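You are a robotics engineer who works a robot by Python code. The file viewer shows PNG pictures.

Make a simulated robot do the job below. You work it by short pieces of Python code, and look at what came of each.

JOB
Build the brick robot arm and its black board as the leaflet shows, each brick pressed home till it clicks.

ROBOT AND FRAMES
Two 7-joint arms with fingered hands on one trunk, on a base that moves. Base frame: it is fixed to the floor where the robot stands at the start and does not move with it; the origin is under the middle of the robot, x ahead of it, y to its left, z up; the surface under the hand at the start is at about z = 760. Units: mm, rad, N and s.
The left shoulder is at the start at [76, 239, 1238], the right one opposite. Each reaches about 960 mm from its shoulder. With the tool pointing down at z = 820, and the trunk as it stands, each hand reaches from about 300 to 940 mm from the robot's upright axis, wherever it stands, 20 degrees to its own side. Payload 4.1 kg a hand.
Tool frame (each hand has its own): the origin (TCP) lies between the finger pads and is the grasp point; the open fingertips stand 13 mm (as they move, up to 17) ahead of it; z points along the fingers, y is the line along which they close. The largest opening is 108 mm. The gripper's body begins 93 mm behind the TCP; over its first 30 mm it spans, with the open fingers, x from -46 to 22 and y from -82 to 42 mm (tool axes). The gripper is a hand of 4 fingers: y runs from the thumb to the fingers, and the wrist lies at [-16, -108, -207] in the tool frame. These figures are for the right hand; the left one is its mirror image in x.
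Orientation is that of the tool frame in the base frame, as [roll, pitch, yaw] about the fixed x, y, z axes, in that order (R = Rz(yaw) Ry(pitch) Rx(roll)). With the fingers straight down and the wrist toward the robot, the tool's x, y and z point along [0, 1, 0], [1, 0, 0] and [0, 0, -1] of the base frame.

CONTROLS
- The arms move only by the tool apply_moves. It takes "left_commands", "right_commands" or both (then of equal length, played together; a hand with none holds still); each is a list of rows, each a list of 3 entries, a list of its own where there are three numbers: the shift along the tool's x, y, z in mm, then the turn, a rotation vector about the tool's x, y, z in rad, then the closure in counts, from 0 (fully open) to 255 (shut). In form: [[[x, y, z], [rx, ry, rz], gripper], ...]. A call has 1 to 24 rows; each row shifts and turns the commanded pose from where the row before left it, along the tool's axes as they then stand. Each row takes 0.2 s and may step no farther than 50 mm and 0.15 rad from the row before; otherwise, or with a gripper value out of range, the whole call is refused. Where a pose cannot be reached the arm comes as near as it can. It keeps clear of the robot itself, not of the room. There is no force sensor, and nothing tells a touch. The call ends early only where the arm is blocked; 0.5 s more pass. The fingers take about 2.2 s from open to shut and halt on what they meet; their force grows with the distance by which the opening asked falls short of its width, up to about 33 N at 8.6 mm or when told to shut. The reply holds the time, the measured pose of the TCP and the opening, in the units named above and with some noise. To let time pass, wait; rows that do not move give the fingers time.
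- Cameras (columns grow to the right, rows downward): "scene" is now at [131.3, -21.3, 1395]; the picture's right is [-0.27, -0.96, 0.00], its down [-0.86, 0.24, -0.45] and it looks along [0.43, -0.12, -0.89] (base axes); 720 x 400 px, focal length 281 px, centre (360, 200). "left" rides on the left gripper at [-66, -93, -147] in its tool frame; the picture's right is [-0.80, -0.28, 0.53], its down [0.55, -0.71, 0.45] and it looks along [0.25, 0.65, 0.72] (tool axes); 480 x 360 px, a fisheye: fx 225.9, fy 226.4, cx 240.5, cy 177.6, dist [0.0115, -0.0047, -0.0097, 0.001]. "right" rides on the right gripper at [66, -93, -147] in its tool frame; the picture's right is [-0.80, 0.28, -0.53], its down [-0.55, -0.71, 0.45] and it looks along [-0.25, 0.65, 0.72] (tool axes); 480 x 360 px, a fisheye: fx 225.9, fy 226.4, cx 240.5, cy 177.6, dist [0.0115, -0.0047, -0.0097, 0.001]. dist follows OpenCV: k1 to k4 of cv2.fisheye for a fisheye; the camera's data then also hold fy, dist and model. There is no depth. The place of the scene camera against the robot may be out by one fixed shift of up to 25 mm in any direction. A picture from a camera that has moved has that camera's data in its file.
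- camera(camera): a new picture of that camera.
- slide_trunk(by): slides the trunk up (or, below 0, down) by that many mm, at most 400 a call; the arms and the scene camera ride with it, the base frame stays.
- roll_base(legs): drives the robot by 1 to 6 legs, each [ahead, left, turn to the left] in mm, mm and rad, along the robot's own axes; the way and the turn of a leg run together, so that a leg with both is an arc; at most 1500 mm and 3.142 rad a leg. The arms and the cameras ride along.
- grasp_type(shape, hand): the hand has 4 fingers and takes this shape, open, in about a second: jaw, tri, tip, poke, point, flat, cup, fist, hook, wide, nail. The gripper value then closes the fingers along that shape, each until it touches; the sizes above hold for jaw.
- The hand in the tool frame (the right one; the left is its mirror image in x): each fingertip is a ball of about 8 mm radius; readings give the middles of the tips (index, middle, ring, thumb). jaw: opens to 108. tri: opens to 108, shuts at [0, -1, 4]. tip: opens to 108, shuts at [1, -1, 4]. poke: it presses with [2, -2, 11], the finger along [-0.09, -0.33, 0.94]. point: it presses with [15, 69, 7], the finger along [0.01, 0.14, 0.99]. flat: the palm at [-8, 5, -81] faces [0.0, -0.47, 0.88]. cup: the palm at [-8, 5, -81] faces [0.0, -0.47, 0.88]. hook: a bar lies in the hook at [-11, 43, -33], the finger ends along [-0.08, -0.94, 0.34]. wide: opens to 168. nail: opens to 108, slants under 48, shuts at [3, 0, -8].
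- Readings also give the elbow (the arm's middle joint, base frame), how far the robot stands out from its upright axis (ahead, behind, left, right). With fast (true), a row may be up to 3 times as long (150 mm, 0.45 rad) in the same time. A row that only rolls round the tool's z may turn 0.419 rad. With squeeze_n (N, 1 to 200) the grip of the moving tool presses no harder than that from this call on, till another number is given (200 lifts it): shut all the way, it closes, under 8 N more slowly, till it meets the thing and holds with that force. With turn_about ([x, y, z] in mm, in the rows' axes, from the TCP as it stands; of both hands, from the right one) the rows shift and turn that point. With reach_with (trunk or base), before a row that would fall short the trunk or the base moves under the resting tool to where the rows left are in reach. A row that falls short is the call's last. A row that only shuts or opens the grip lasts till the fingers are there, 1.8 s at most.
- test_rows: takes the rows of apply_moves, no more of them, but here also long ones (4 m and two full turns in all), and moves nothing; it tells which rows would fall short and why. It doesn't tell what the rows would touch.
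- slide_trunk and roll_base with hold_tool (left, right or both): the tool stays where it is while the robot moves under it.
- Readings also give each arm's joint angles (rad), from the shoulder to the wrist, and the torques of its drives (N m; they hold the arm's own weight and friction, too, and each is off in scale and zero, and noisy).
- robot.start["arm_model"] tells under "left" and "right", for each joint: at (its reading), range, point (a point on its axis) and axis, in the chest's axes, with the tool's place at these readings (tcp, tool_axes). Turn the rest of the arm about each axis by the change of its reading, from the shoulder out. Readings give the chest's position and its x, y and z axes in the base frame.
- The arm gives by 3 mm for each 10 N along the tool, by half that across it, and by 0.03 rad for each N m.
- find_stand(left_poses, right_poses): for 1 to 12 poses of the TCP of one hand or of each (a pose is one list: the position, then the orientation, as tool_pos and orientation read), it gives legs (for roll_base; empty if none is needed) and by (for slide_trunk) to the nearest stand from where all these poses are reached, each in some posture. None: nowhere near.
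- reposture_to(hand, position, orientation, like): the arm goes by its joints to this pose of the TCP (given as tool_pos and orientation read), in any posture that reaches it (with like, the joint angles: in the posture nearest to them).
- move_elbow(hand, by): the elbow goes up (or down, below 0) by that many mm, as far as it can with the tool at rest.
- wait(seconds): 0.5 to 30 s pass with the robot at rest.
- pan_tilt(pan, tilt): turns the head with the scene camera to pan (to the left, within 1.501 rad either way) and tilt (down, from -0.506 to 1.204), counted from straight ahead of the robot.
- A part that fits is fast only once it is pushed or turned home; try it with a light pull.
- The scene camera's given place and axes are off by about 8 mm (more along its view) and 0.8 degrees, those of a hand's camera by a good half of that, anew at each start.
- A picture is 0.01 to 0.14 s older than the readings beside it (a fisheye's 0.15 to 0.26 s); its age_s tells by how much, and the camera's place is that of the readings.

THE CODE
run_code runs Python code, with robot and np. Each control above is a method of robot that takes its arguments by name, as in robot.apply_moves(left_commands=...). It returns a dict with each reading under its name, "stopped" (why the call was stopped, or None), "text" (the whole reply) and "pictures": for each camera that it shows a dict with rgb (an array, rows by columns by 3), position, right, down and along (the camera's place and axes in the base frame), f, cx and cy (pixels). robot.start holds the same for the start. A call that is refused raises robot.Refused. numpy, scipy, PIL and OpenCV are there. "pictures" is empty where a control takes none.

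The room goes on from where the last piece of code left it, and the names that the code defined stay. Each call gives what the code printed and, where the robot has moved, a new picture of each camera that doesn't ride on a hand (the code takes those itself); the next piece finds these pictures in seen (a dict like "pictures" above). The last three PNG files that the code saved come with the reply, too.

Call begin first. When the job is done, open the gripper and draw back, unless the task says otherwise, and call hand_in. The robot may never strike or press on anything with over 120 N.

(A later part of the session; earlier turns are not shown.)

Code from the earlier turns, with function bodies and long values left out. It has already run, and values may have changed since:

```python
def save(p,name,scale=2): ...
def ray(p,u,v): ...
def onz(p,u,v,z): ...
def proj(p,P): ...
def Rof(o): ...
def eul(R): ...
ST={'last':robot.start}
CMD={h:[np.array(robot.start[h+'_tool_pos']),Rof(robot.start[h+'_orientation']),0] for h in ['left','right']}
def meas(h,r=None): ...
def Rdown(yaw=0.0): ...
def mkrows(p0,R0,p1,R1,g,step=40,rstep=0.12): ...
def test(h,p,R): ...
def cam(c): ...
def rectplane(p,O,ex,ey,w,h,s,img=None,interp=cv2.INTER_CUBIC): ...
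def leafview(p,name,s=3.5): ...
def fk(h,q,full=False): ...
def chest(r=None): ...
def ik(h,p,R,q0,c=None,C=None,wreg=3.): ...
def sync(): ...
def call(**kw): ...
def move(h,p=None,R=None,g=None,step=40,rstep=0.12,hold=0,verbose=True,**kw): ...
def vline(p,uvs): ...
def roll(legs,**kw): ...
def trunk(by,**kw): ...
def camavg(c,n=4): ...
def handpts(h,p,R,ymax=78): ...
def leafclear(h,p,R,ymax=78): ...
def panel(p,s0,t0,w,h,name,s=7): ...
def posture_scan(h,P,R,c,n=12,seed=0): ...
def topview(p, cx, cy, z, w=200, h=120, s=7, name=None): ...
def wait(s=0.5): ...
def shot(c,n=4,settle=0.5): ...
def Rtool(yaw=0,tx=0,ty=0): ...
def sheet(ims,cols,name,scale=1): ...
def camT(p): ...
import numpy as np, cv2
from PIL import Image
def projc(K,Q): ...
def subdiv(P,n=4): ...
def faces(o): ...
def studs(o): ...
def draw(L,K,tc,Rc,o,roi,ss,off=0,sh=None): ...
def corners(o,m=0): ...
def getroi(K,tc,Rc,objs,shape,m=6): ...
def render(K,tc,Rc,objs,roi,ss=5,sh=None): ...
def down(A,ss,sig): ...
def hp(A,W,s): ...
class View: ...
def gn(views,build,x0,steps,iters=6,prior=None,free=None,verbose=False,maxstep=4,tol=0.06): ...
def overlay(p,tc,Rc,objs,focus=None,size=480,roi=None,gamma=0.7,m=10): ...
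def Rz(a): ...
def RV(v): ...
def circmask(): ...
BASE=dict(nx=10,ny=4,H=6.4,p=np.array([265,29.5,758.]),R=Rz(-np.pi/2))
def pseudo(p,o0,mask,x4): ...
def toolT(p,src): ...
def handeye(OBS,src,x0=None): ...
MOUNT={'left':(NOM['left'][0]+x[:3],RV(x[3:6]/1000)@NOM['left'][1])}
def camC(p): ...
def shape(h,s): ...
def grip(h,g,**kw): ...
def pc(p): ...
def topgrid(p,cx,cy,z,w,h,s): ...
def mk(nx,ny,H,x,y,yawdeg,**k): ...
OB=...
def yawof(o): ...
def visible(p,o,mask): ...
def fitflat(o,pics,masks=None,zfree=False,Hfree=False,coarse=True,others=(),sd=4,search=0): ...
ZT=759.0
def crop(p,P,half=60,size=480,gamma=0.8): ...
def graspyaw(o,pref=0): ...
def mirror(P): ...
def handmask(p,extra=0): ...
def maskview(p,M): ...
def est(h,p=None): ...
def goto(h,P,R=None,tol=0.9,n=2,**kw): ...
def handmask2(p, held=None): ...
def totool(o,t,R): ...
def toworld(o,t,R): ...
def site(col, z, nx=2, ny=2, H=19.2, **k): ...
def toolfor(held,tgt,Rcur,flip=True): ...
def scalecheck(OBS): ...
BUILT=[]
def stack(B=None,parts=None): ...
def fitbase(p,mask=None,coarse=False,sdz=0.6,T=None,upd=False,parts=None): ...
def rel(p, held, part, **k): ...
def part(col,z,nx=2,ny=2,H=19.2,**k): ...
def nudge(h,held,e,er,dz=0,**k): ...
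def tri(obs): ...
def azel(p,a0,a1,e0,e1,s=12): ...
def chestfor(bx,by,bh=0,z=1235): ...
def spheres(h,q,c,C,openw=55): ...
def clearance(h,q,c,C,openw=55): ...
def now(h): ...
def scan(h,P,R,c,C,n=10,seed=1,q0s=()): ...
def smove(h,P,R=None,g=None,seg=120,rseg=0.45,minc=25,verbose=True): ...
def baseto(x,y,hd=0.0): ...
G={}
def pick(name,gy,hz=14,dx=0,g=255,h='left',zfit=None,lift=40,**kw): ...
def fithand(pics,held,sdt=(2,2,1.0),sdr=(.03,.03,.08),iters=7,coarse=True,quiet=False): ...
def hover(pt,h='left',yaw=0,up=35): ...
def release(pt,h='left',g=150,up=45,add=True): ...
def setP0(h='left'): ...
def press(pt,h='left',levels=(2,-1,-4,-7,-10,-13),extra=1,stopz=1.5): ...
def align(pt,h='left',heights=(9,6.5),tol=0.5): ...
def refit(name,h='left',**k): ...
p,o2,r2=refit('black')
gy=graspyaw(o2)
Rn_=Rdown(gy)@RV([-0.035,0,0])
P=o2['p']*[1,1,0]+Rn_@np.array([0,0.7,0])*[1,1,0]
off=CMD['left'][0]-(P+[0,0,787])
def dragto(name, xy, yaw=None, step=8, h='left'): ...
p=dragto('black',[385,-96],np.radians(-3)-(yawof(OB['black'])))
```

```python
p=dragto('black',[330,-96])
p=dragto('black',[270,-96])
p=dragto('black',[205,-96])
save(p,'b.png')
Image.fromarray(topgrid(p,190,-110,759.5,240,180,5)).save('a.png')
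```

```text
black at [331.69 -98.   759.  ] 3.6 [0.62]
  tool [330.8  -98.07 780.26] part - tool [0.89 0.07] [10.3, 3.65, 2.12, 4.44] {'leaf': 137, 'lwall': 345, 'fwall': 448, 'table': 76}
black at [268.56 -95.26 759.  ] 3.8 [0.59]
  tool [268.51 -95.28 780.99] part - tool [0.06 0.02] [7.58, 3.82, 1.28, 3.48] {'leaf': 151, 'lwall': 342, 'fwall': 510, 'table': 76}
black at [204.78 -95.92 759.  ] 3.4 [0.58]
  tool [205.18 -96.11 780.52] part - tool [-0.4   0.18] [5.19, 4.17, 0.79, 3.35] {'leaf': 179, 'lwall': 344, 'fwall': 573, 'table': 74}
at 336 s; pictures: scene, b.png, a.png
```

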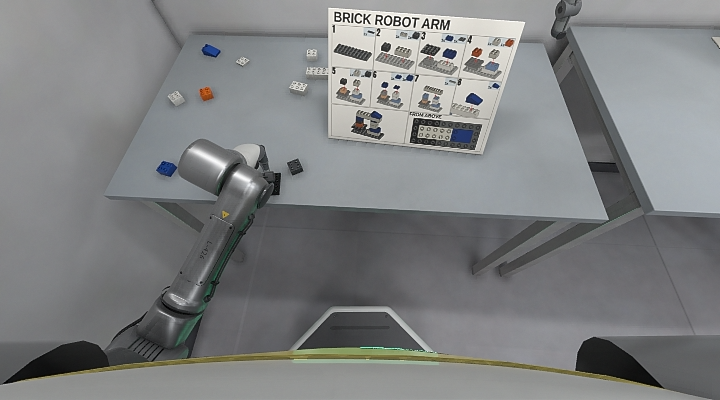

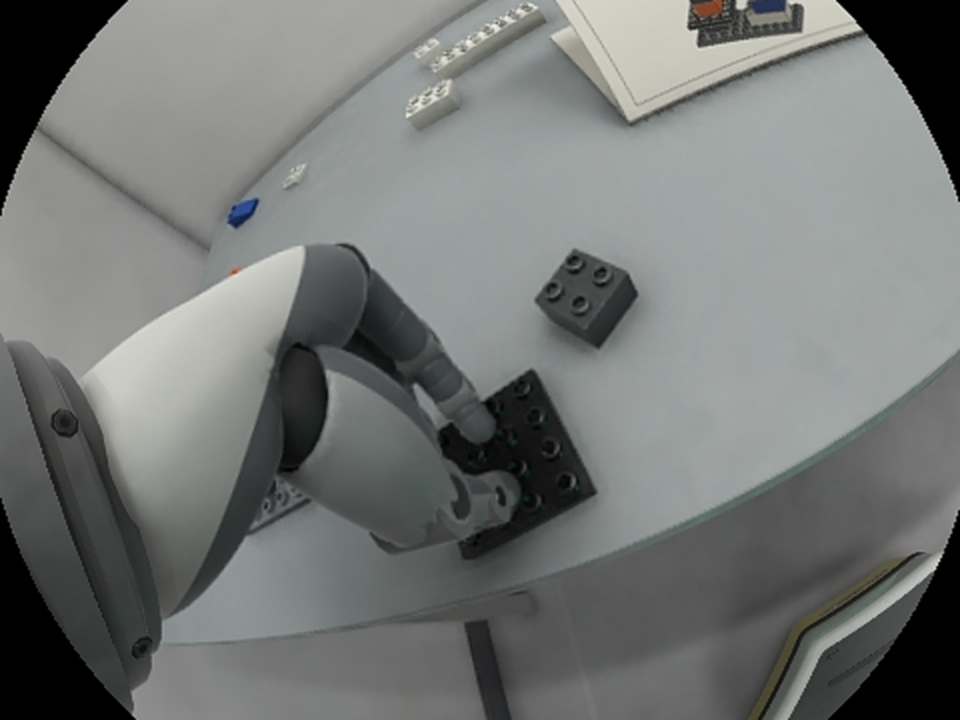

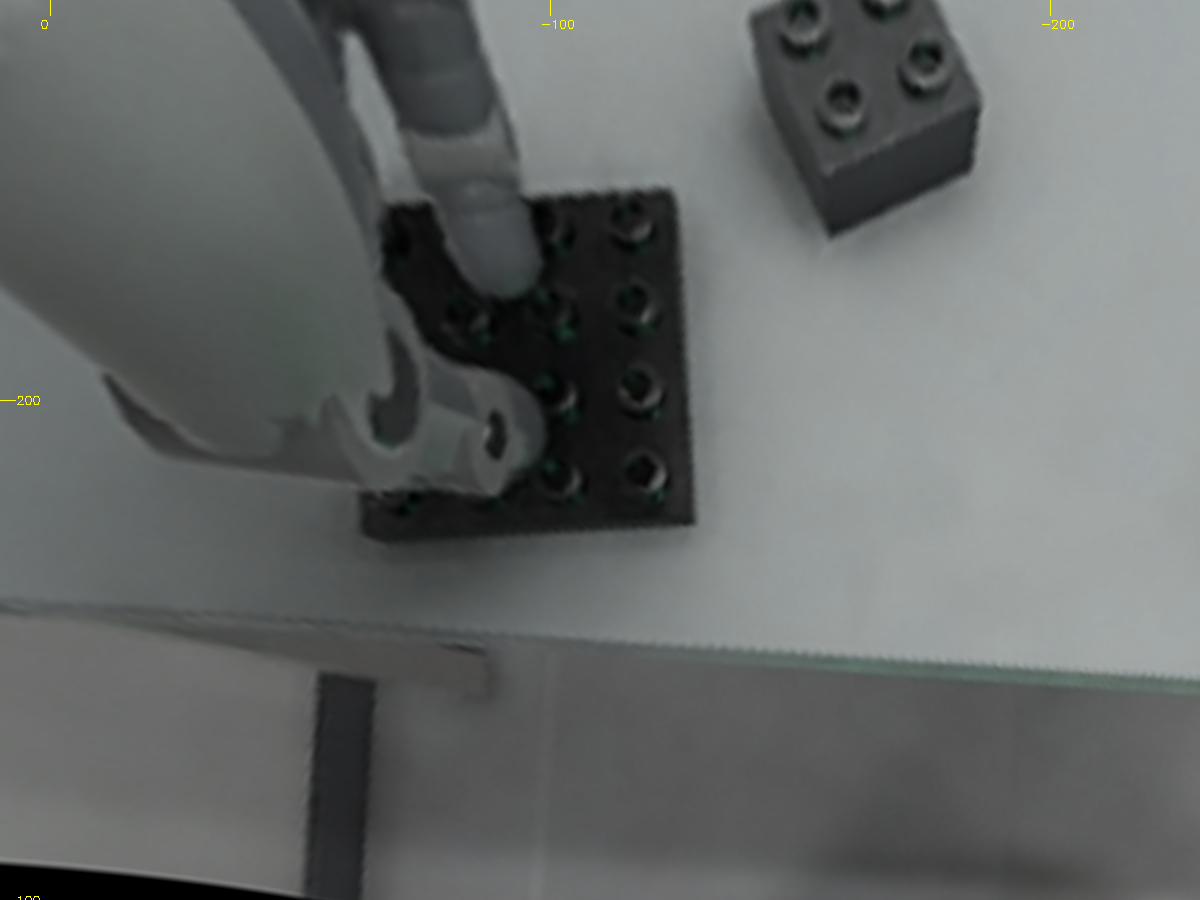

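```python
EA=-np.arctan(0.066); EN=np.array([np.cos(EA),np.sin(EA),0]); E0=np.array([153.4,-96,0])
def inside(P): return float((np.array(P)*[1,1,0]-E0)@EN)
p=dragto('black',[192,-96],np.radians(-7))
move('left',CMD['left'][0]+[0,0,40],step=12,verbose=False)
smove('left',[205,-96,825],Rdown(EA-np.pi/2))
p,o2,r2=refit('black'); print('inside',inside(o2['p']))
gy=graspyaw(o2,-np.pi/2); Rn_=Rdown(gy)@RV([0.03,0,0]); print(np.degrees(gy),Rn_[:,0],ST['last']['left_fingertips'])
P=o2['p']*[1,1,0]+Rdown(gy)@np.array([16,0.7,0])
goto('left',P+[0,0,787],Rn_,tol=0.7); off=CMD['left'][0]-(P+[0,0,787])
move('left',P+off+[0,0,776],step=4,verbose=False); p=shot('left',2); print(toolT(p,'both')[0])
save(p,'b.png')
Image.fromarray(topgrid(p,170,-96,759.5,200,160,5)).save('a.png')
```

```text
black at [192.96 -96.65 759.  ] -2.9 [0.58]
  tool [193.65 -96.74 780.06] part - tool [-0.69  0.08] [4.63, 4.08, 1.4, 4.41] {'leaf': 183, 'lwall': 321, 'fwall': 583, 'table': 74}
left at [204.5 -96.5 825.6] {'leaf': 194, 'lwall': 179, 'fwall': 560, 'table': 121} q [0.356, 0.81, -0.442, 2.007, 1.417, -1.421, -0.864]
black at [189.25 -96.81 759.  ] -4.6 [0.56]
inside 35.82487004721796
-94.5508331265662 [ 1.   -0.08  0.  ] [[0.2, 16.7, 5.0], [9.3, -4.7, -50.5], [27.2, -7.8, -59.5], [0.1, -17.3, 4.7]]
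left goto [205.14 -98.77 787.  ] left over [ 0.71 -0.42 -0.34] [-4.41 -1.29  6.29] cmd offset [-1.07  1.35 -0.75]
[204.91 -99.01 779.23]
at 349 s; pictures: scene, b.png, a.png
```

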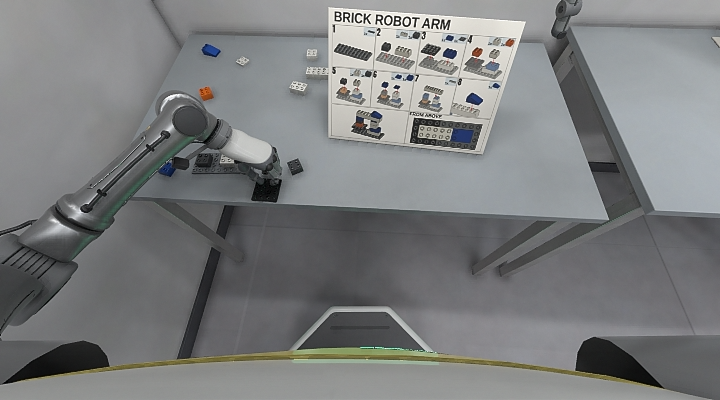

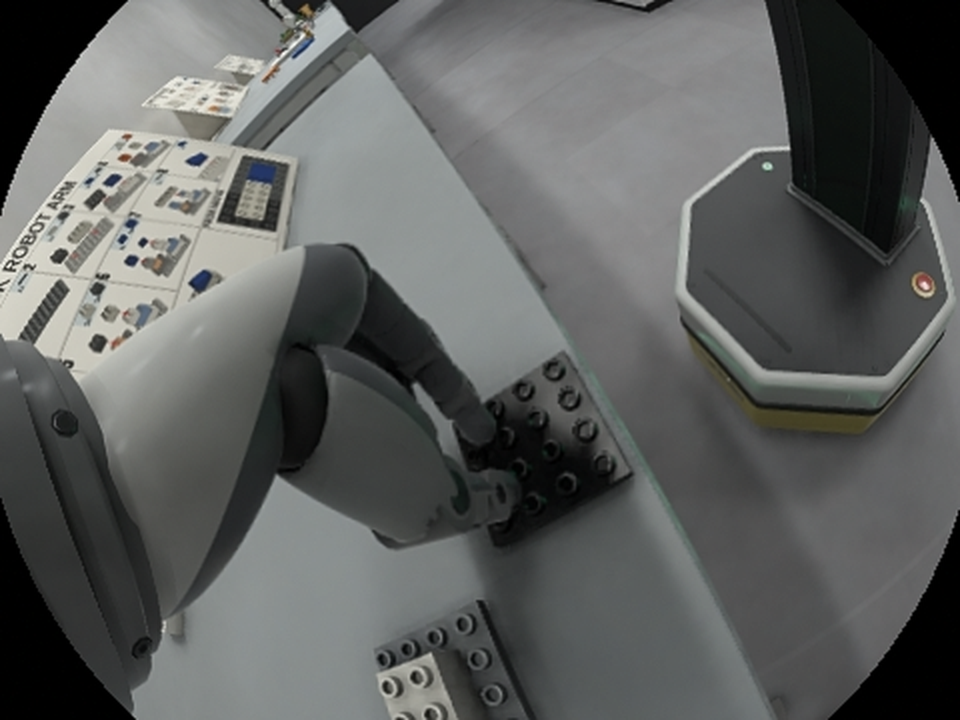

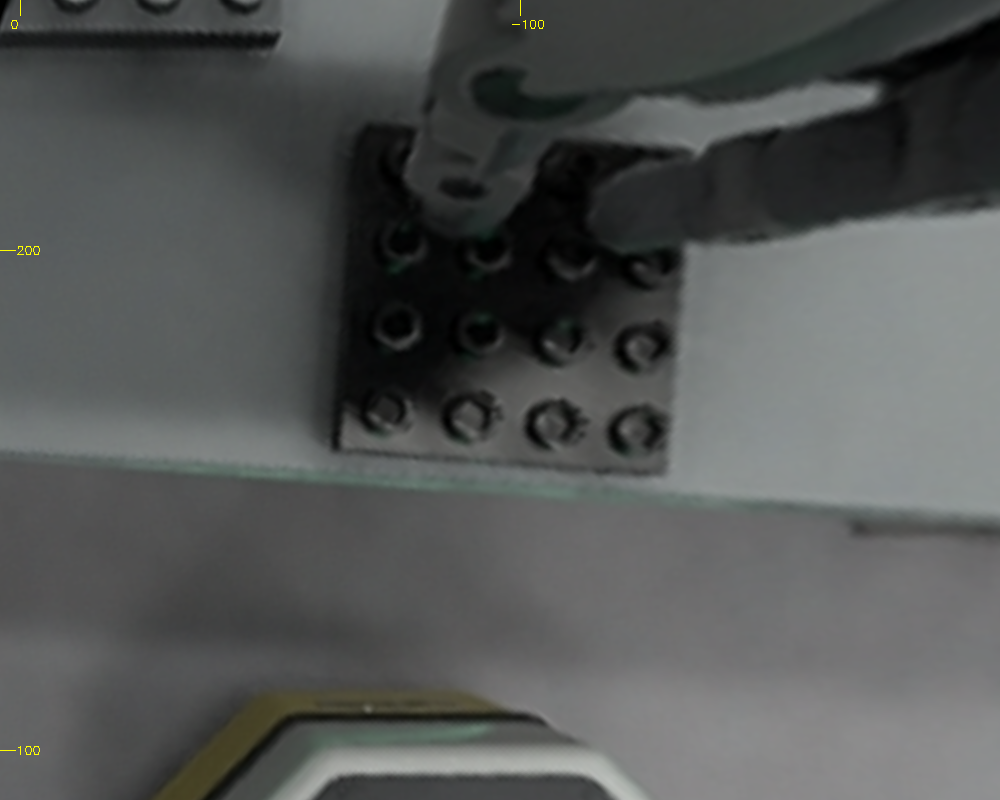

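```python
for tgt_in in [22,11]:
    o=OB['black']; d=inside(o['p'])-tgt_in
    p=dragto('black',(o['p']-EN*d)[:2],step=3); print('inside',inside(OB['black']['p']),'cmd-tool',CMD['left'][0]-off-toolT(p,'both')[0])
t,_=toolT(p,'both'); lag=(CMD['left'][0]-off-t)*[1,1,0]
move('left',CMD['left'][0]-lag*0.7,step=2,verbose=False)
move('left',CMD['left'][0]+[0,0,10],step=1.5,verbose=False)
move('left',CMD['left'][0]+[-20,0,22],step=8,verbose=False)
p,o2,r2=refit('black'); print('inside',inside(o2['p']))
Image.fromarray(topgrid(p,160,-96,759.5,200,160,5)).save('a.png')
```

```text
black at [177.13 -96.4  759.  ] -4.2 [0.33]
  tool [192.61 -98.86 779.57] part - tool [-15.49   2.46] [7.51, 11.27, 2.21, 2.03] {'leaf': 181, 'lwall': 188, 'fwall': 570, 'table': 74}
inside 21.999999999999996 cmd-tool [-1.26  1.   -3.57]
black at [166.57 -94.89 759.  ] -2.5 [0.07]
  tool [182.49 -99.18 781.21] part - tool [-15.92   4.28] [7.67, 12.68, 3.7, 2.18] {'leaf': 189, 'lwall': 184, 'fwall': 581, 'table': 75}
inside 10.999999999999996 cmd-tool [-2.12  2.04 -5.21]
black at [165.21 -94.8  759.  ] -6.3 [0.24]
inside 11.704022377641541
at 357 s; pictures: scene, a.png
```

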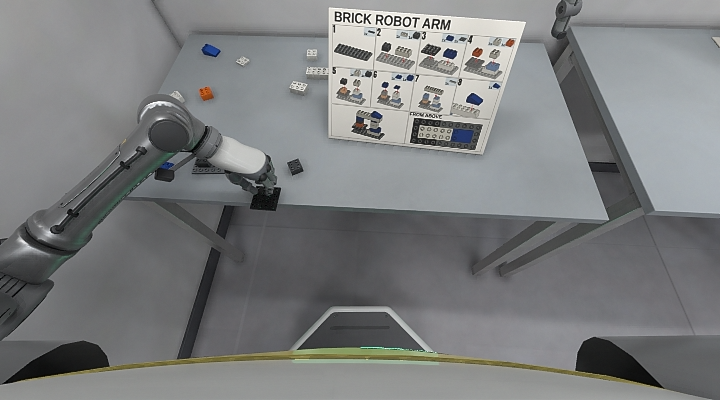

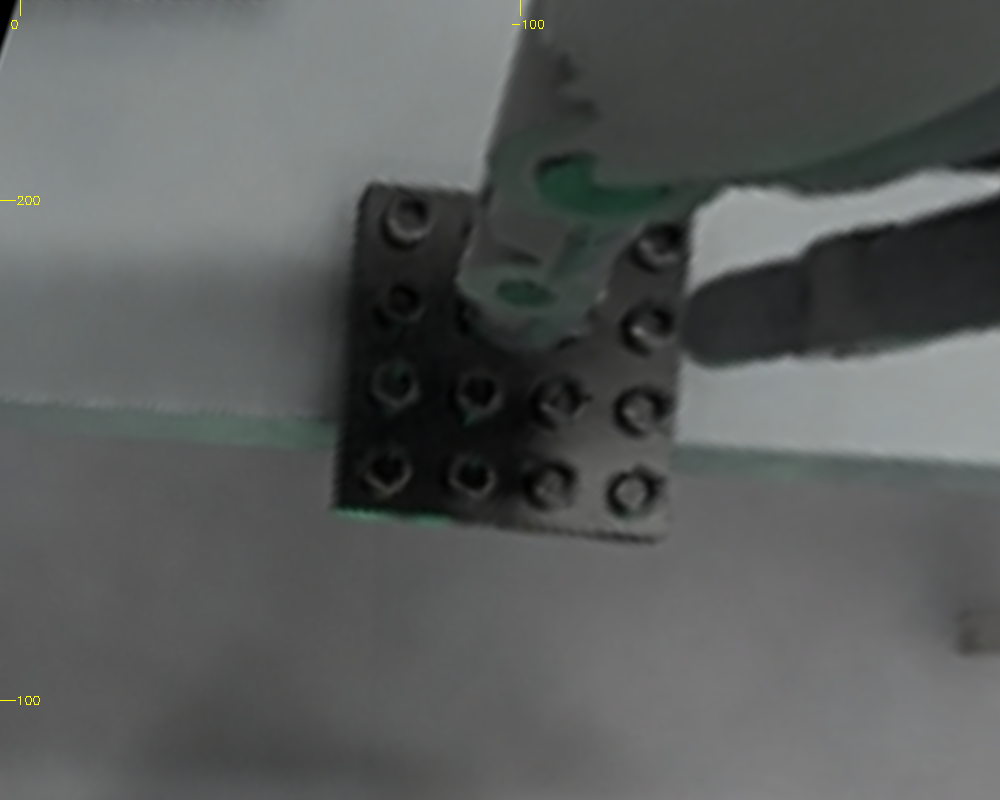

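```python
OB['black']=dict(OB['black'],p=np.array([166,-96.8,ZT]),R=Rz(np.radians(-5.2)))
o2=OB['black']; gy=graspyaw(o2,-np.pi/2); Rn_=Rdown(gy)@RV([0.03,0,0]); P=o2['p']*[1,1,0]+Rdown(gy)@np.array([16,0.7,0])
goto('left',P+[0,0,789],Rn_,tol=0.7); off=CMD['left'][0]-(P+[0,0,789])
move('left',P+off+[0,0,777],step=4,verbose=False); t0_=est('left')[0]
move('left',CMD['left'][0]-EN*4.5,step=1.5,verbose=False); t1=est('left')[0]; print(t0_,t1)
move('left',CMD['left'][0]+EN*1,step=1.5,verbose=False)
move('left',CMD['left'][0]+[0,0,10],step=1.5,verbose=False)
move('left',CMD['left'][0]+[-36,0,15],step=8,verbose=False)
grip('left',62); p=shot('left'); print(ST['last']['left_fingertips'],ST['last']['left_finger_gap'])
Image.fromarray(topgrid(p,160,-96,759.5,200,160,5)).save('a.png')
Image.fromarray(topgrid(p,160,-96,769,200,160,5)).save('b.png')
```

```text
left goto [181.87 -98.95 789.  ] left over [ 0.4  -0.58 -0.06] [2.92 5.18 3.46] cmd offset [-1.39  2.09  0.12]
[180.9  -98.86 779.91] [177.68 -98.96 780.75]
[[0.1, 48.1, 4.3], [9.3, -4.7, -50.5], [27.2, -7.8, -59.5], [4.8, -48.8, 2.5]] 83.7
at 369 s; pictures: scene, a.png, b.png
```

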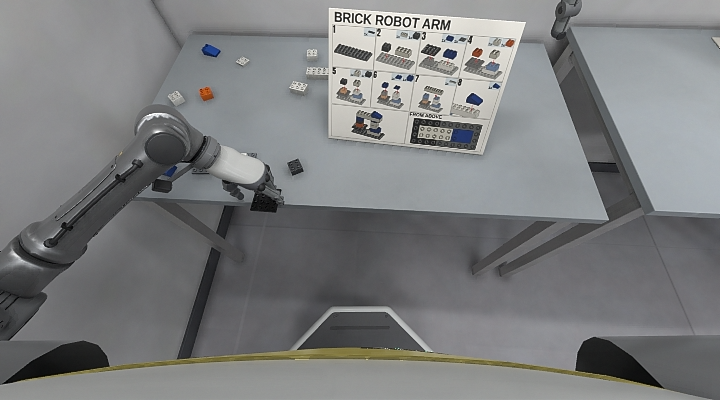

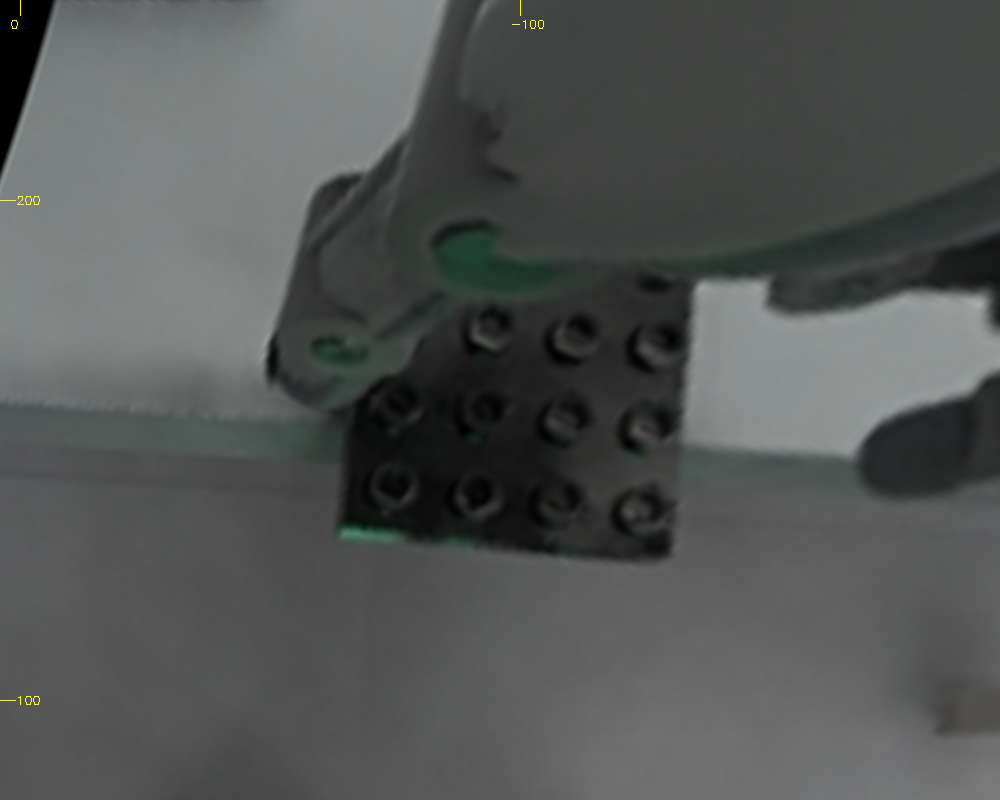

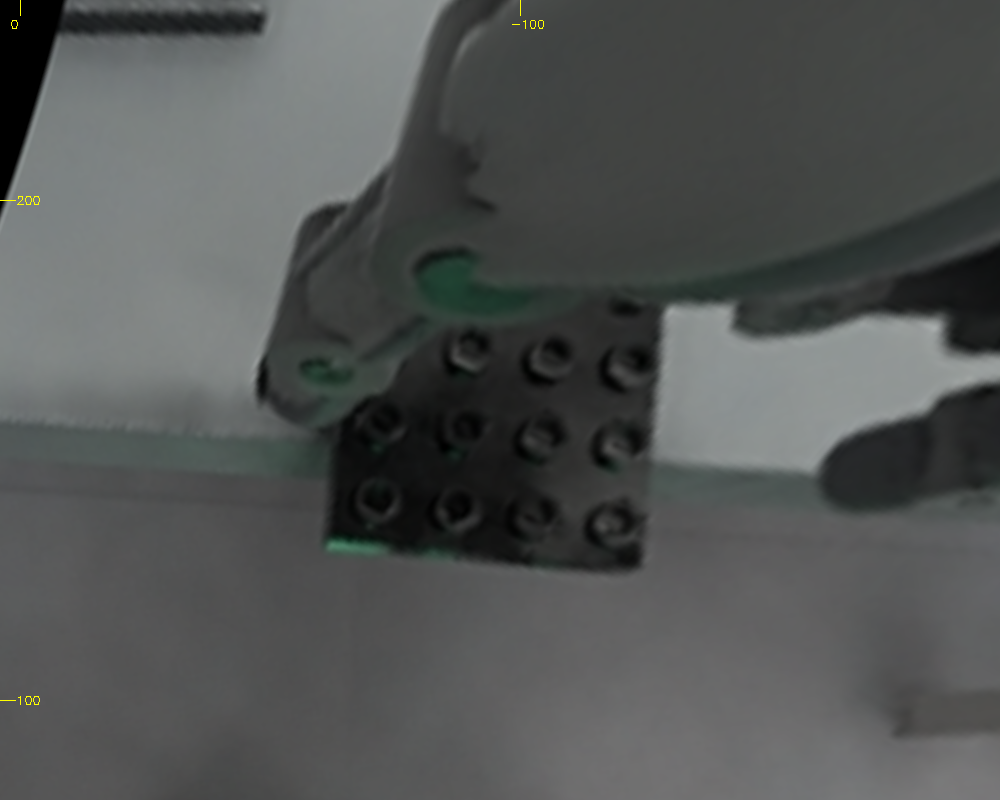

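```python
OB['black']=dict(OB['black'],p=np.array([162.7,-99.0,ZT]),R=Rz(np.radians(-5.6)),H=5.4)
o2=OB['black']; Rg=Rdown(np.radians(-92.85))@RV([-0.01,0,0]); P=(o2['p']+o2['R']@np.array([-21.4,0,0])-Rg@np.array([2,-0.5,0]))*[1,1,0]
grip('left',72)
goto('left',P+[0,0,780],Rg,tol=0.6); off=CMD['left'][0]-(P+[0,0,780])
move('left',P+off+[0,0,765.4],step=3,verbose=False); pa=shot('left'); r=ST['last']; print(toolT(pa,'both')[0],P,r['left_joint torques'],r['left_fingertips'])
Image.fromarray(topgrid(pa,160,-96,762,200,160,5)).save('a.png')
```

```text
left goto [139.38 -97.31 780.  ] left over [0.16 0.22 0.42] [-0.04 -0.89  0.67] cmd offset [0.08 1.48 0.56]
[138.73 -97.73 766.7 ] [139.38 -97.31   0.  ] [9.74, 12.92, 7.44, 5.16, -0.12, 0.5, 0.1] [[0.0, 45.7, 3.9], [10.2, -3.6, -51.2], [27.2, -7.8, -59.5], [5.0, -47.0, 3.0]]
at 374 s; pictures: scene, a.png
```

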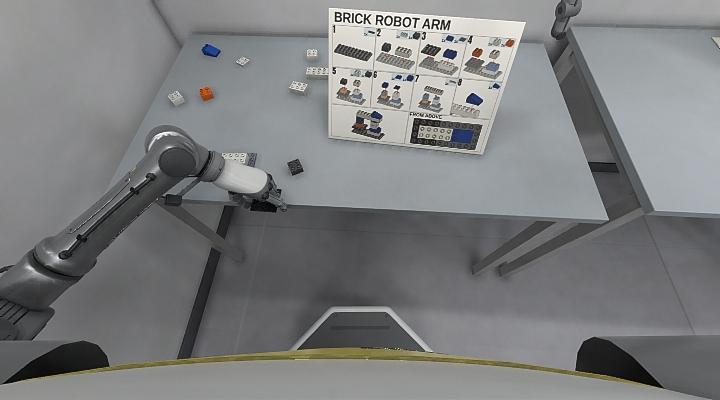

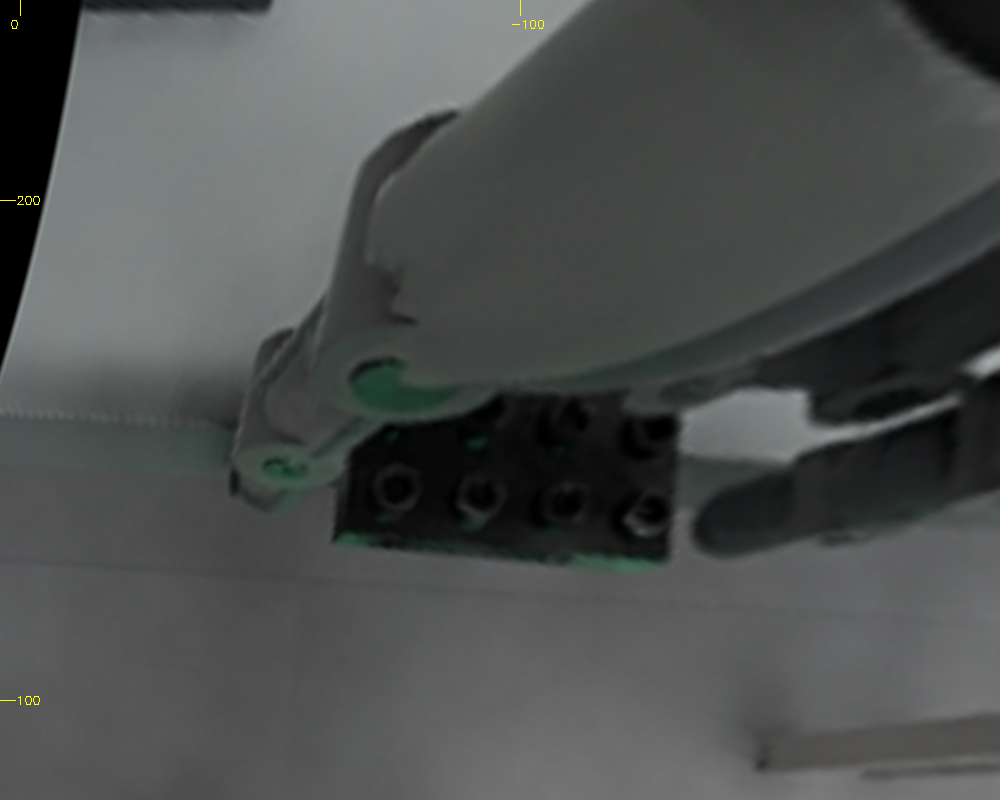

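```python
move('left',CMD['left'][0]+[0.7,0,-1.0],step=3,verbose=False); pa=shot('left'); print(toolT(pa,'both')[0])
grip('left',255,squeeze_n=10); pb=shot('left',settle=1); r=ST['last']; print(r['left_finger_gap'],r['left_fingertips'],toolT(pb,'both')[0])
L=[pa,pb]
if 54<r['left_finger_gap']<65:
    for dz in [2,3]:
        move('left',CMD['left'][0]+[0,0,dz],step=1.5,verbose=False); q=shot('left',settle=0.8); r=ST['last']; print(r['left_finger_gap'],r['left_fingertips'],toolT(q,'both')[0]); L.append(q)
        if r['left_finger_gap']<54: break
sheet([crop(q,toolT(q,'both')[0],60,600,0.6) for q in L],2,'a.png')
```

```text
[139.27 -98.7  766.16]
60.8 [[-0.2, 33.6, 4.4], [9.1, -3.9, -63.6], [28.0, -5.1, -70.7], [4.3, -40.6, 2.8]] [139.28 -98.71 766.21]
60.8 [[-0.2, 33.6, 4.4], [9.1, -3.9, -63.6], [28.0, -5.1, -70.7], [4.3, -40.6, 2.8]] [139.4  -97.68 766.06]
60.8 [[-0.2, 33.6, 4.4], [9.1, -3.9, -63.6], [28.0, -5.1, -70.7], [4.3, -40.6, 2.8]] [139.37 -97.55 769.78]
at 381 s; pictures: scene, a.png
```

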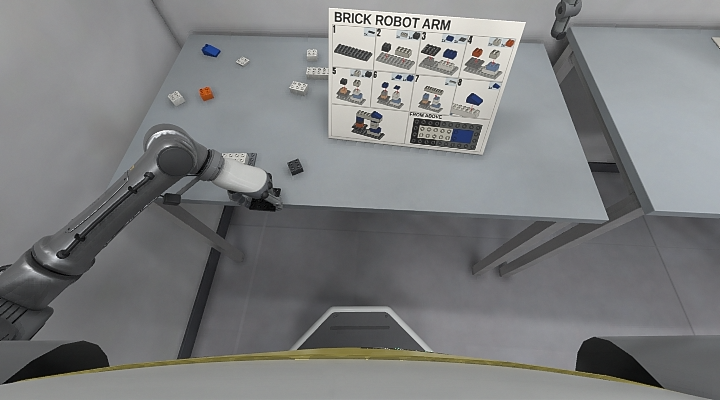

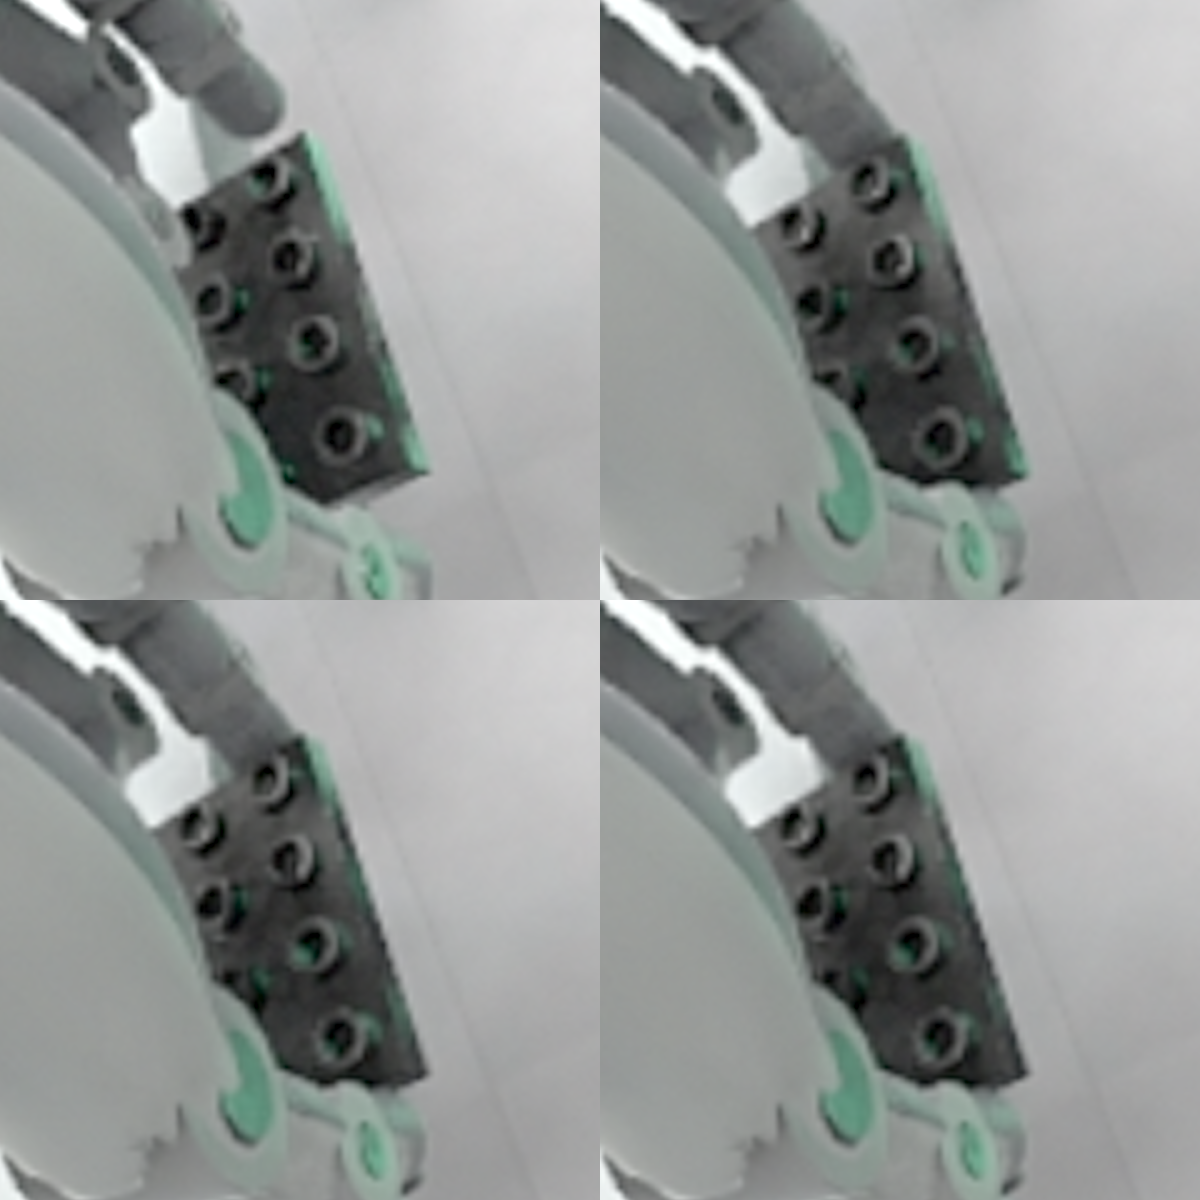

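```python
h0=totool(OB['black'],*toolT(pa,'both'))
move('left',CMD['left'][0]+[0,0,9],step=3,verbose=False); q1=shot('left',2); print(ST['last']['left_finger_gap'])
assert ST['last']['left_finger_gap']>55
move('left',CMD['left'][0]+[50,0,0],step=8,verbose=False); q2=shot('left'); print(ST['last']['left_finger_gap'],ST['last']['left_fingertips'],toolT(q2,'both')[0])
hb=fithand([pb],h0,sdt=(3,3,.4),sdr=(.008,.008,.1)); hl=fithand([q2],hb,sdt=(1,1,.7),sdr=(.03,.05,.03))
sheet([overlay(q,*MOUNT['left'],[o_],size=500) for q,o_ in ((pb,hb),(q2,hl))],1,'a.png')
```

```text
60.8
60.8 [[-0.2, 33.6, 4.4], [9.1, -3.9, -63.6], [28.0, -5.1, -70.7], [4.3, -40.6, 2.8]] [189.57 -97.29 778.74]
in hand p [22.33 -1.14  6.45] tilt [ 1.35 -2.54] yaw 2.4 change [-1.08 -0.23 -0.67] [-13.06  -2.49  -5.43] r2 0.65
in hand p [21.83 -1.88  5.86] tilt [28.77  6.31] yaw 2.54 change [-0.39 -0.71 -0.59] [  8.81 -27.43   2.64] r2 0.67
at 385 s; pictures: scene, a.png
```

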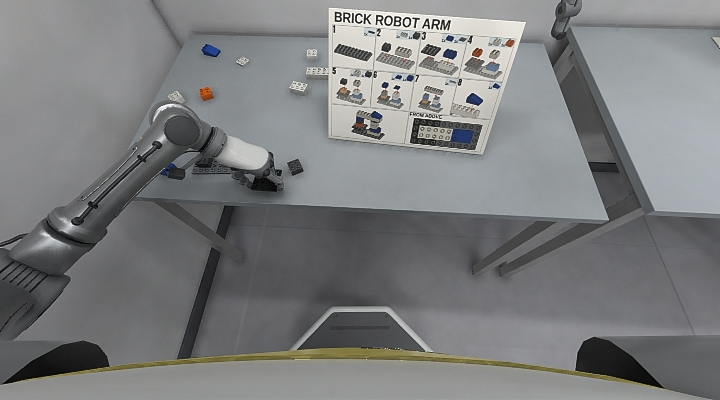

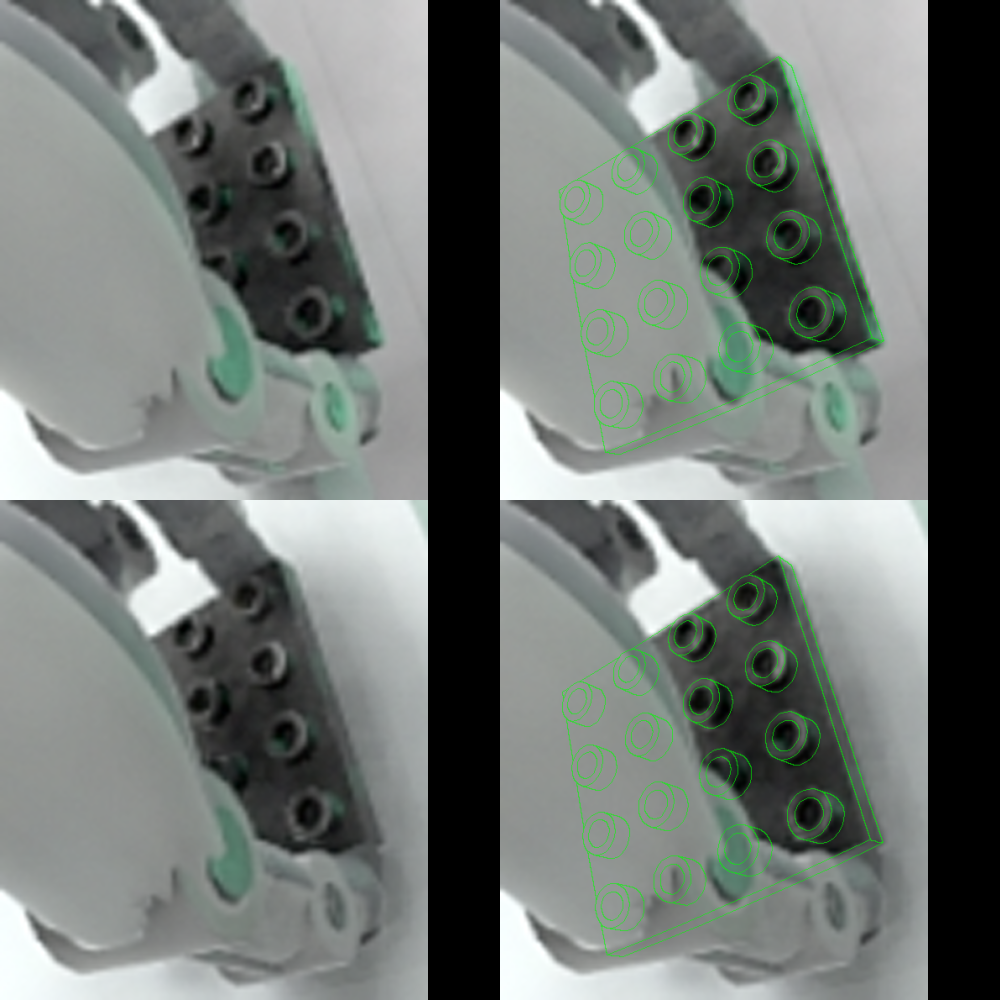

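```python
G['held']=fithand([pb,q2],hb,sdt=(1,1,.3),sdr=(.008,.008,.03),coarse=False)
move('left',CMD['left'][0]+[10,0,50],step=12,verbose=False)
move('left',[260,-40,835],Rdown(-0.8),step=15,rstep=0.07,verbose=False); print(now('left'),ST['last']['left_finger_gap'])
move('left',[272,40,835],Rdown(0),step=15,rstep=0.07,verbose=False); print(now('left'),ST['last']['left_finger_gap'])
pt=part(2,25.6,4,4,5.4)
def hover(pt,h='left',yaw=0,up=35,pre=25,sdr=(.015,.015,.03)):
    held=G['held']; tg=toworld(pt,BASE['p'],BASE['R']); P,R=toolfor(held,tg,Rdown(yaw))
    smove(h,P+[0,0,up+pre],R); move(h,P+[0,0,up],R,step=15,verbose=False)
    p=shot(h); G['held']=held=fithand([p],held,sdt=(1,1,.3),sdr=sdr)
    e,er,B,hw=rel(p,held,pt,coarse=True,upd=True); G.update(p=p,e=e,er=er)
    Image.fromarray(overlay(p,*camC(p),stack(B)+[hw],size=700)).save('a.png')
hover(pt,up=25,pre=15,sdr=(.01,.01,.03))
```

```text
in hand p [22.07 -1.48  6.1 ] tilt [13.66 -0.25] yaw 2.56 change [-0.21 -0.34 -0.35] [  2.27 -12.31   2.79] r2 0.65
{'leaf': 200, 'lwall': 189, 'fwall': 523, 'table': 130} 60.8
{'leaf': 285, 'lwall': 237, 'fwall': 519, 'table': 129} 59.2
left at [273.8  52.4 829.6] {'leaf': 299, 'lwall': 237, 'fwall': 517, 'table': 125} q [0.119, 0.585, -0.176, 2.023, 0.344, -1.381, 0.461]
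in hand p [22.14 -1.86  5.82] tilt [24.02 15.  ] yaw 3.03 change [ 0.11 -0.32 -0.28] [ 15.09 -10.42   8.58] r2 0.59
plate [272.28  28.16 759.92] -90.14 r2 0.74
  brick must move [ -0.21   2.98 -23.37] turn(mrad) [ 12.83 -13.53   4.07]
at 395 s; pictures: scene, a.png
```

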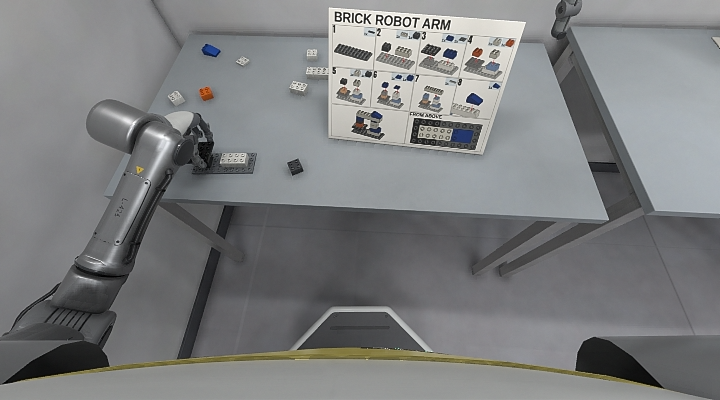

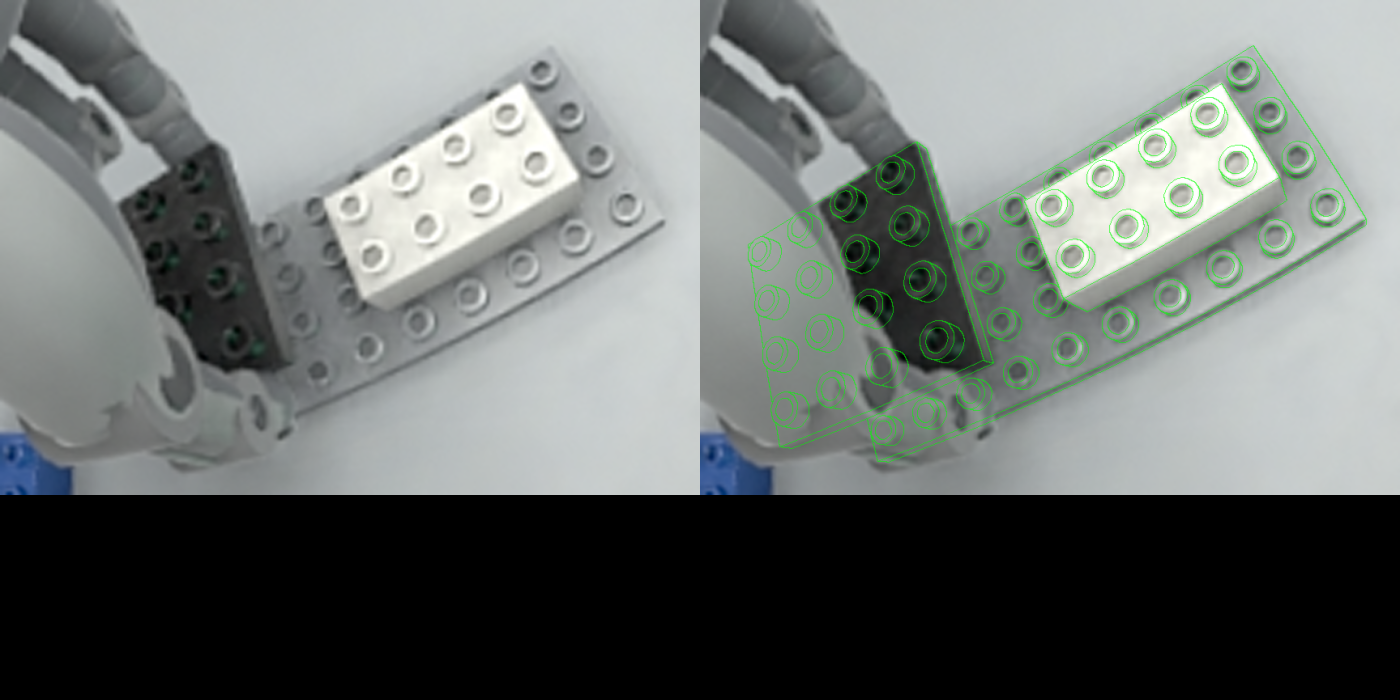

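```python
hb2=fithand([pb,q2,G['p']],dict(h0,H=6.4),sdt=(3,3,.3),sdr=(.004,.004,.1))
G['held']=G['anchor']=hb2; pt=part(2,25.6,4,4,6.4)
def align(pt,h='left',heights=(9,6.5),tol=0.5,sdr=(.008,.008,.04)):
    held=G['held']; anchor=held; e,er,B,hw=rel(G['p'],held,pt); P_=[]
    for i in range(5):
        dz=heights[min(i,len(heights)-1)]
        nudge(h,held,e*([1,1,1] if i==0 else [.8,.8,1]),er*(1 if i==0 else np.array([.5,.5,.7])),dz=dz,step=10,verbose=False)
        p=shot(h); P_=(P_+[p])[-2:]; held=fithand(P_,anchor,sdt=(1.5,1.5,.25),sdr=sdr,coarse=False)
        e,er,B,hw=rel(p,held,pt,upd=True)
        if i>=len(heights)-1 and np.abs(e[:2]).max()<tol and abs(er[2])<0.01: break
    G.update(p=p,e=e,er=er,held=held); setP0(h)
    Image.fromarray(overlay(p,*camC(p),stack(B)+[hw],focus=[len(BUILT)+1],size=700,m=25)).save('a.png')
align(pt,sdr=(.004,.004,.04))
press(pt,levels=(4,2.5,1))
```

```text
in hand p [22.25 -1.78  6.68] tilt [ 4.23 10.  ] yaw 2.53 change [-1.14 -0.82 -0.45] [-0.52 -5.36 -3.18] r2 0.64
plate [272.27  28.16 759.91] -90.14 r2 0.74
  brick must move [ -0.29   2.85 -22.53] turn(mrad) [-7.22 -9.46 -4.93]
in hand p [22.51 -1.68  6.82] tilt [ 5.99 12.94] yaw 2.77 change [0.27 0.11 0.14] [ 2.92 -1.8   4.18] r2 0.55
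plate [272.08  29.11 760.18] -90.03 r2 0.73
  brick must move [ 0.58 -0.15 -9.15] turn(mrad) [-0.5  -1.82  4.82]
in hand p [22.41 -1.82  6.75] tilt [ 8.76 15.37] yaw 2.74 change [ 0.17 -0.01  0.07] [ 5.35 -4.57  3.66] r2 0.56
plate [271.42  28.59 760.58] -90.06 r2 0.74
  brick must move [-0.28  0.14 -6.61] turn(mrad) [ 2.23 -4.29  4.13]
plate [271.55  28.59 759.63] -90.02 r2 0.75
  cmd 4 tool [274.2  55.3 795.8] brick off [-0.02 -0.35  3.93] tilt [-29.62   4.08] rigid z 3.9 slip [-0.6  -0.48 -0.03] r2 0.58 tq 10.38 5.63
plate [271.59  29.23 759.95] -90.08 r2 0.75
  cmd 2.5 tool [273.   55.2 795. ] brick off [ 0.17 -1.47  3.54] tilt [-1.72  0.77] rigid z 2.82 slip [-0.72 -0.42 -0.72] r2 0.57 tq 10.44 5.64
plate [272.01  29.35 759.67] -90.04 r2 0.76
  cmd 1 tool [274.5  55.1 792.3] brick off [0.84 0.06 3.08] tilt [76.83 -7.4 ] rigid z 1.05 slip [-1.27  0.14 -2.04] r2 0.58 tq 9.98 6.09
at 402 s; pictures: scene, a.png, b.png
```

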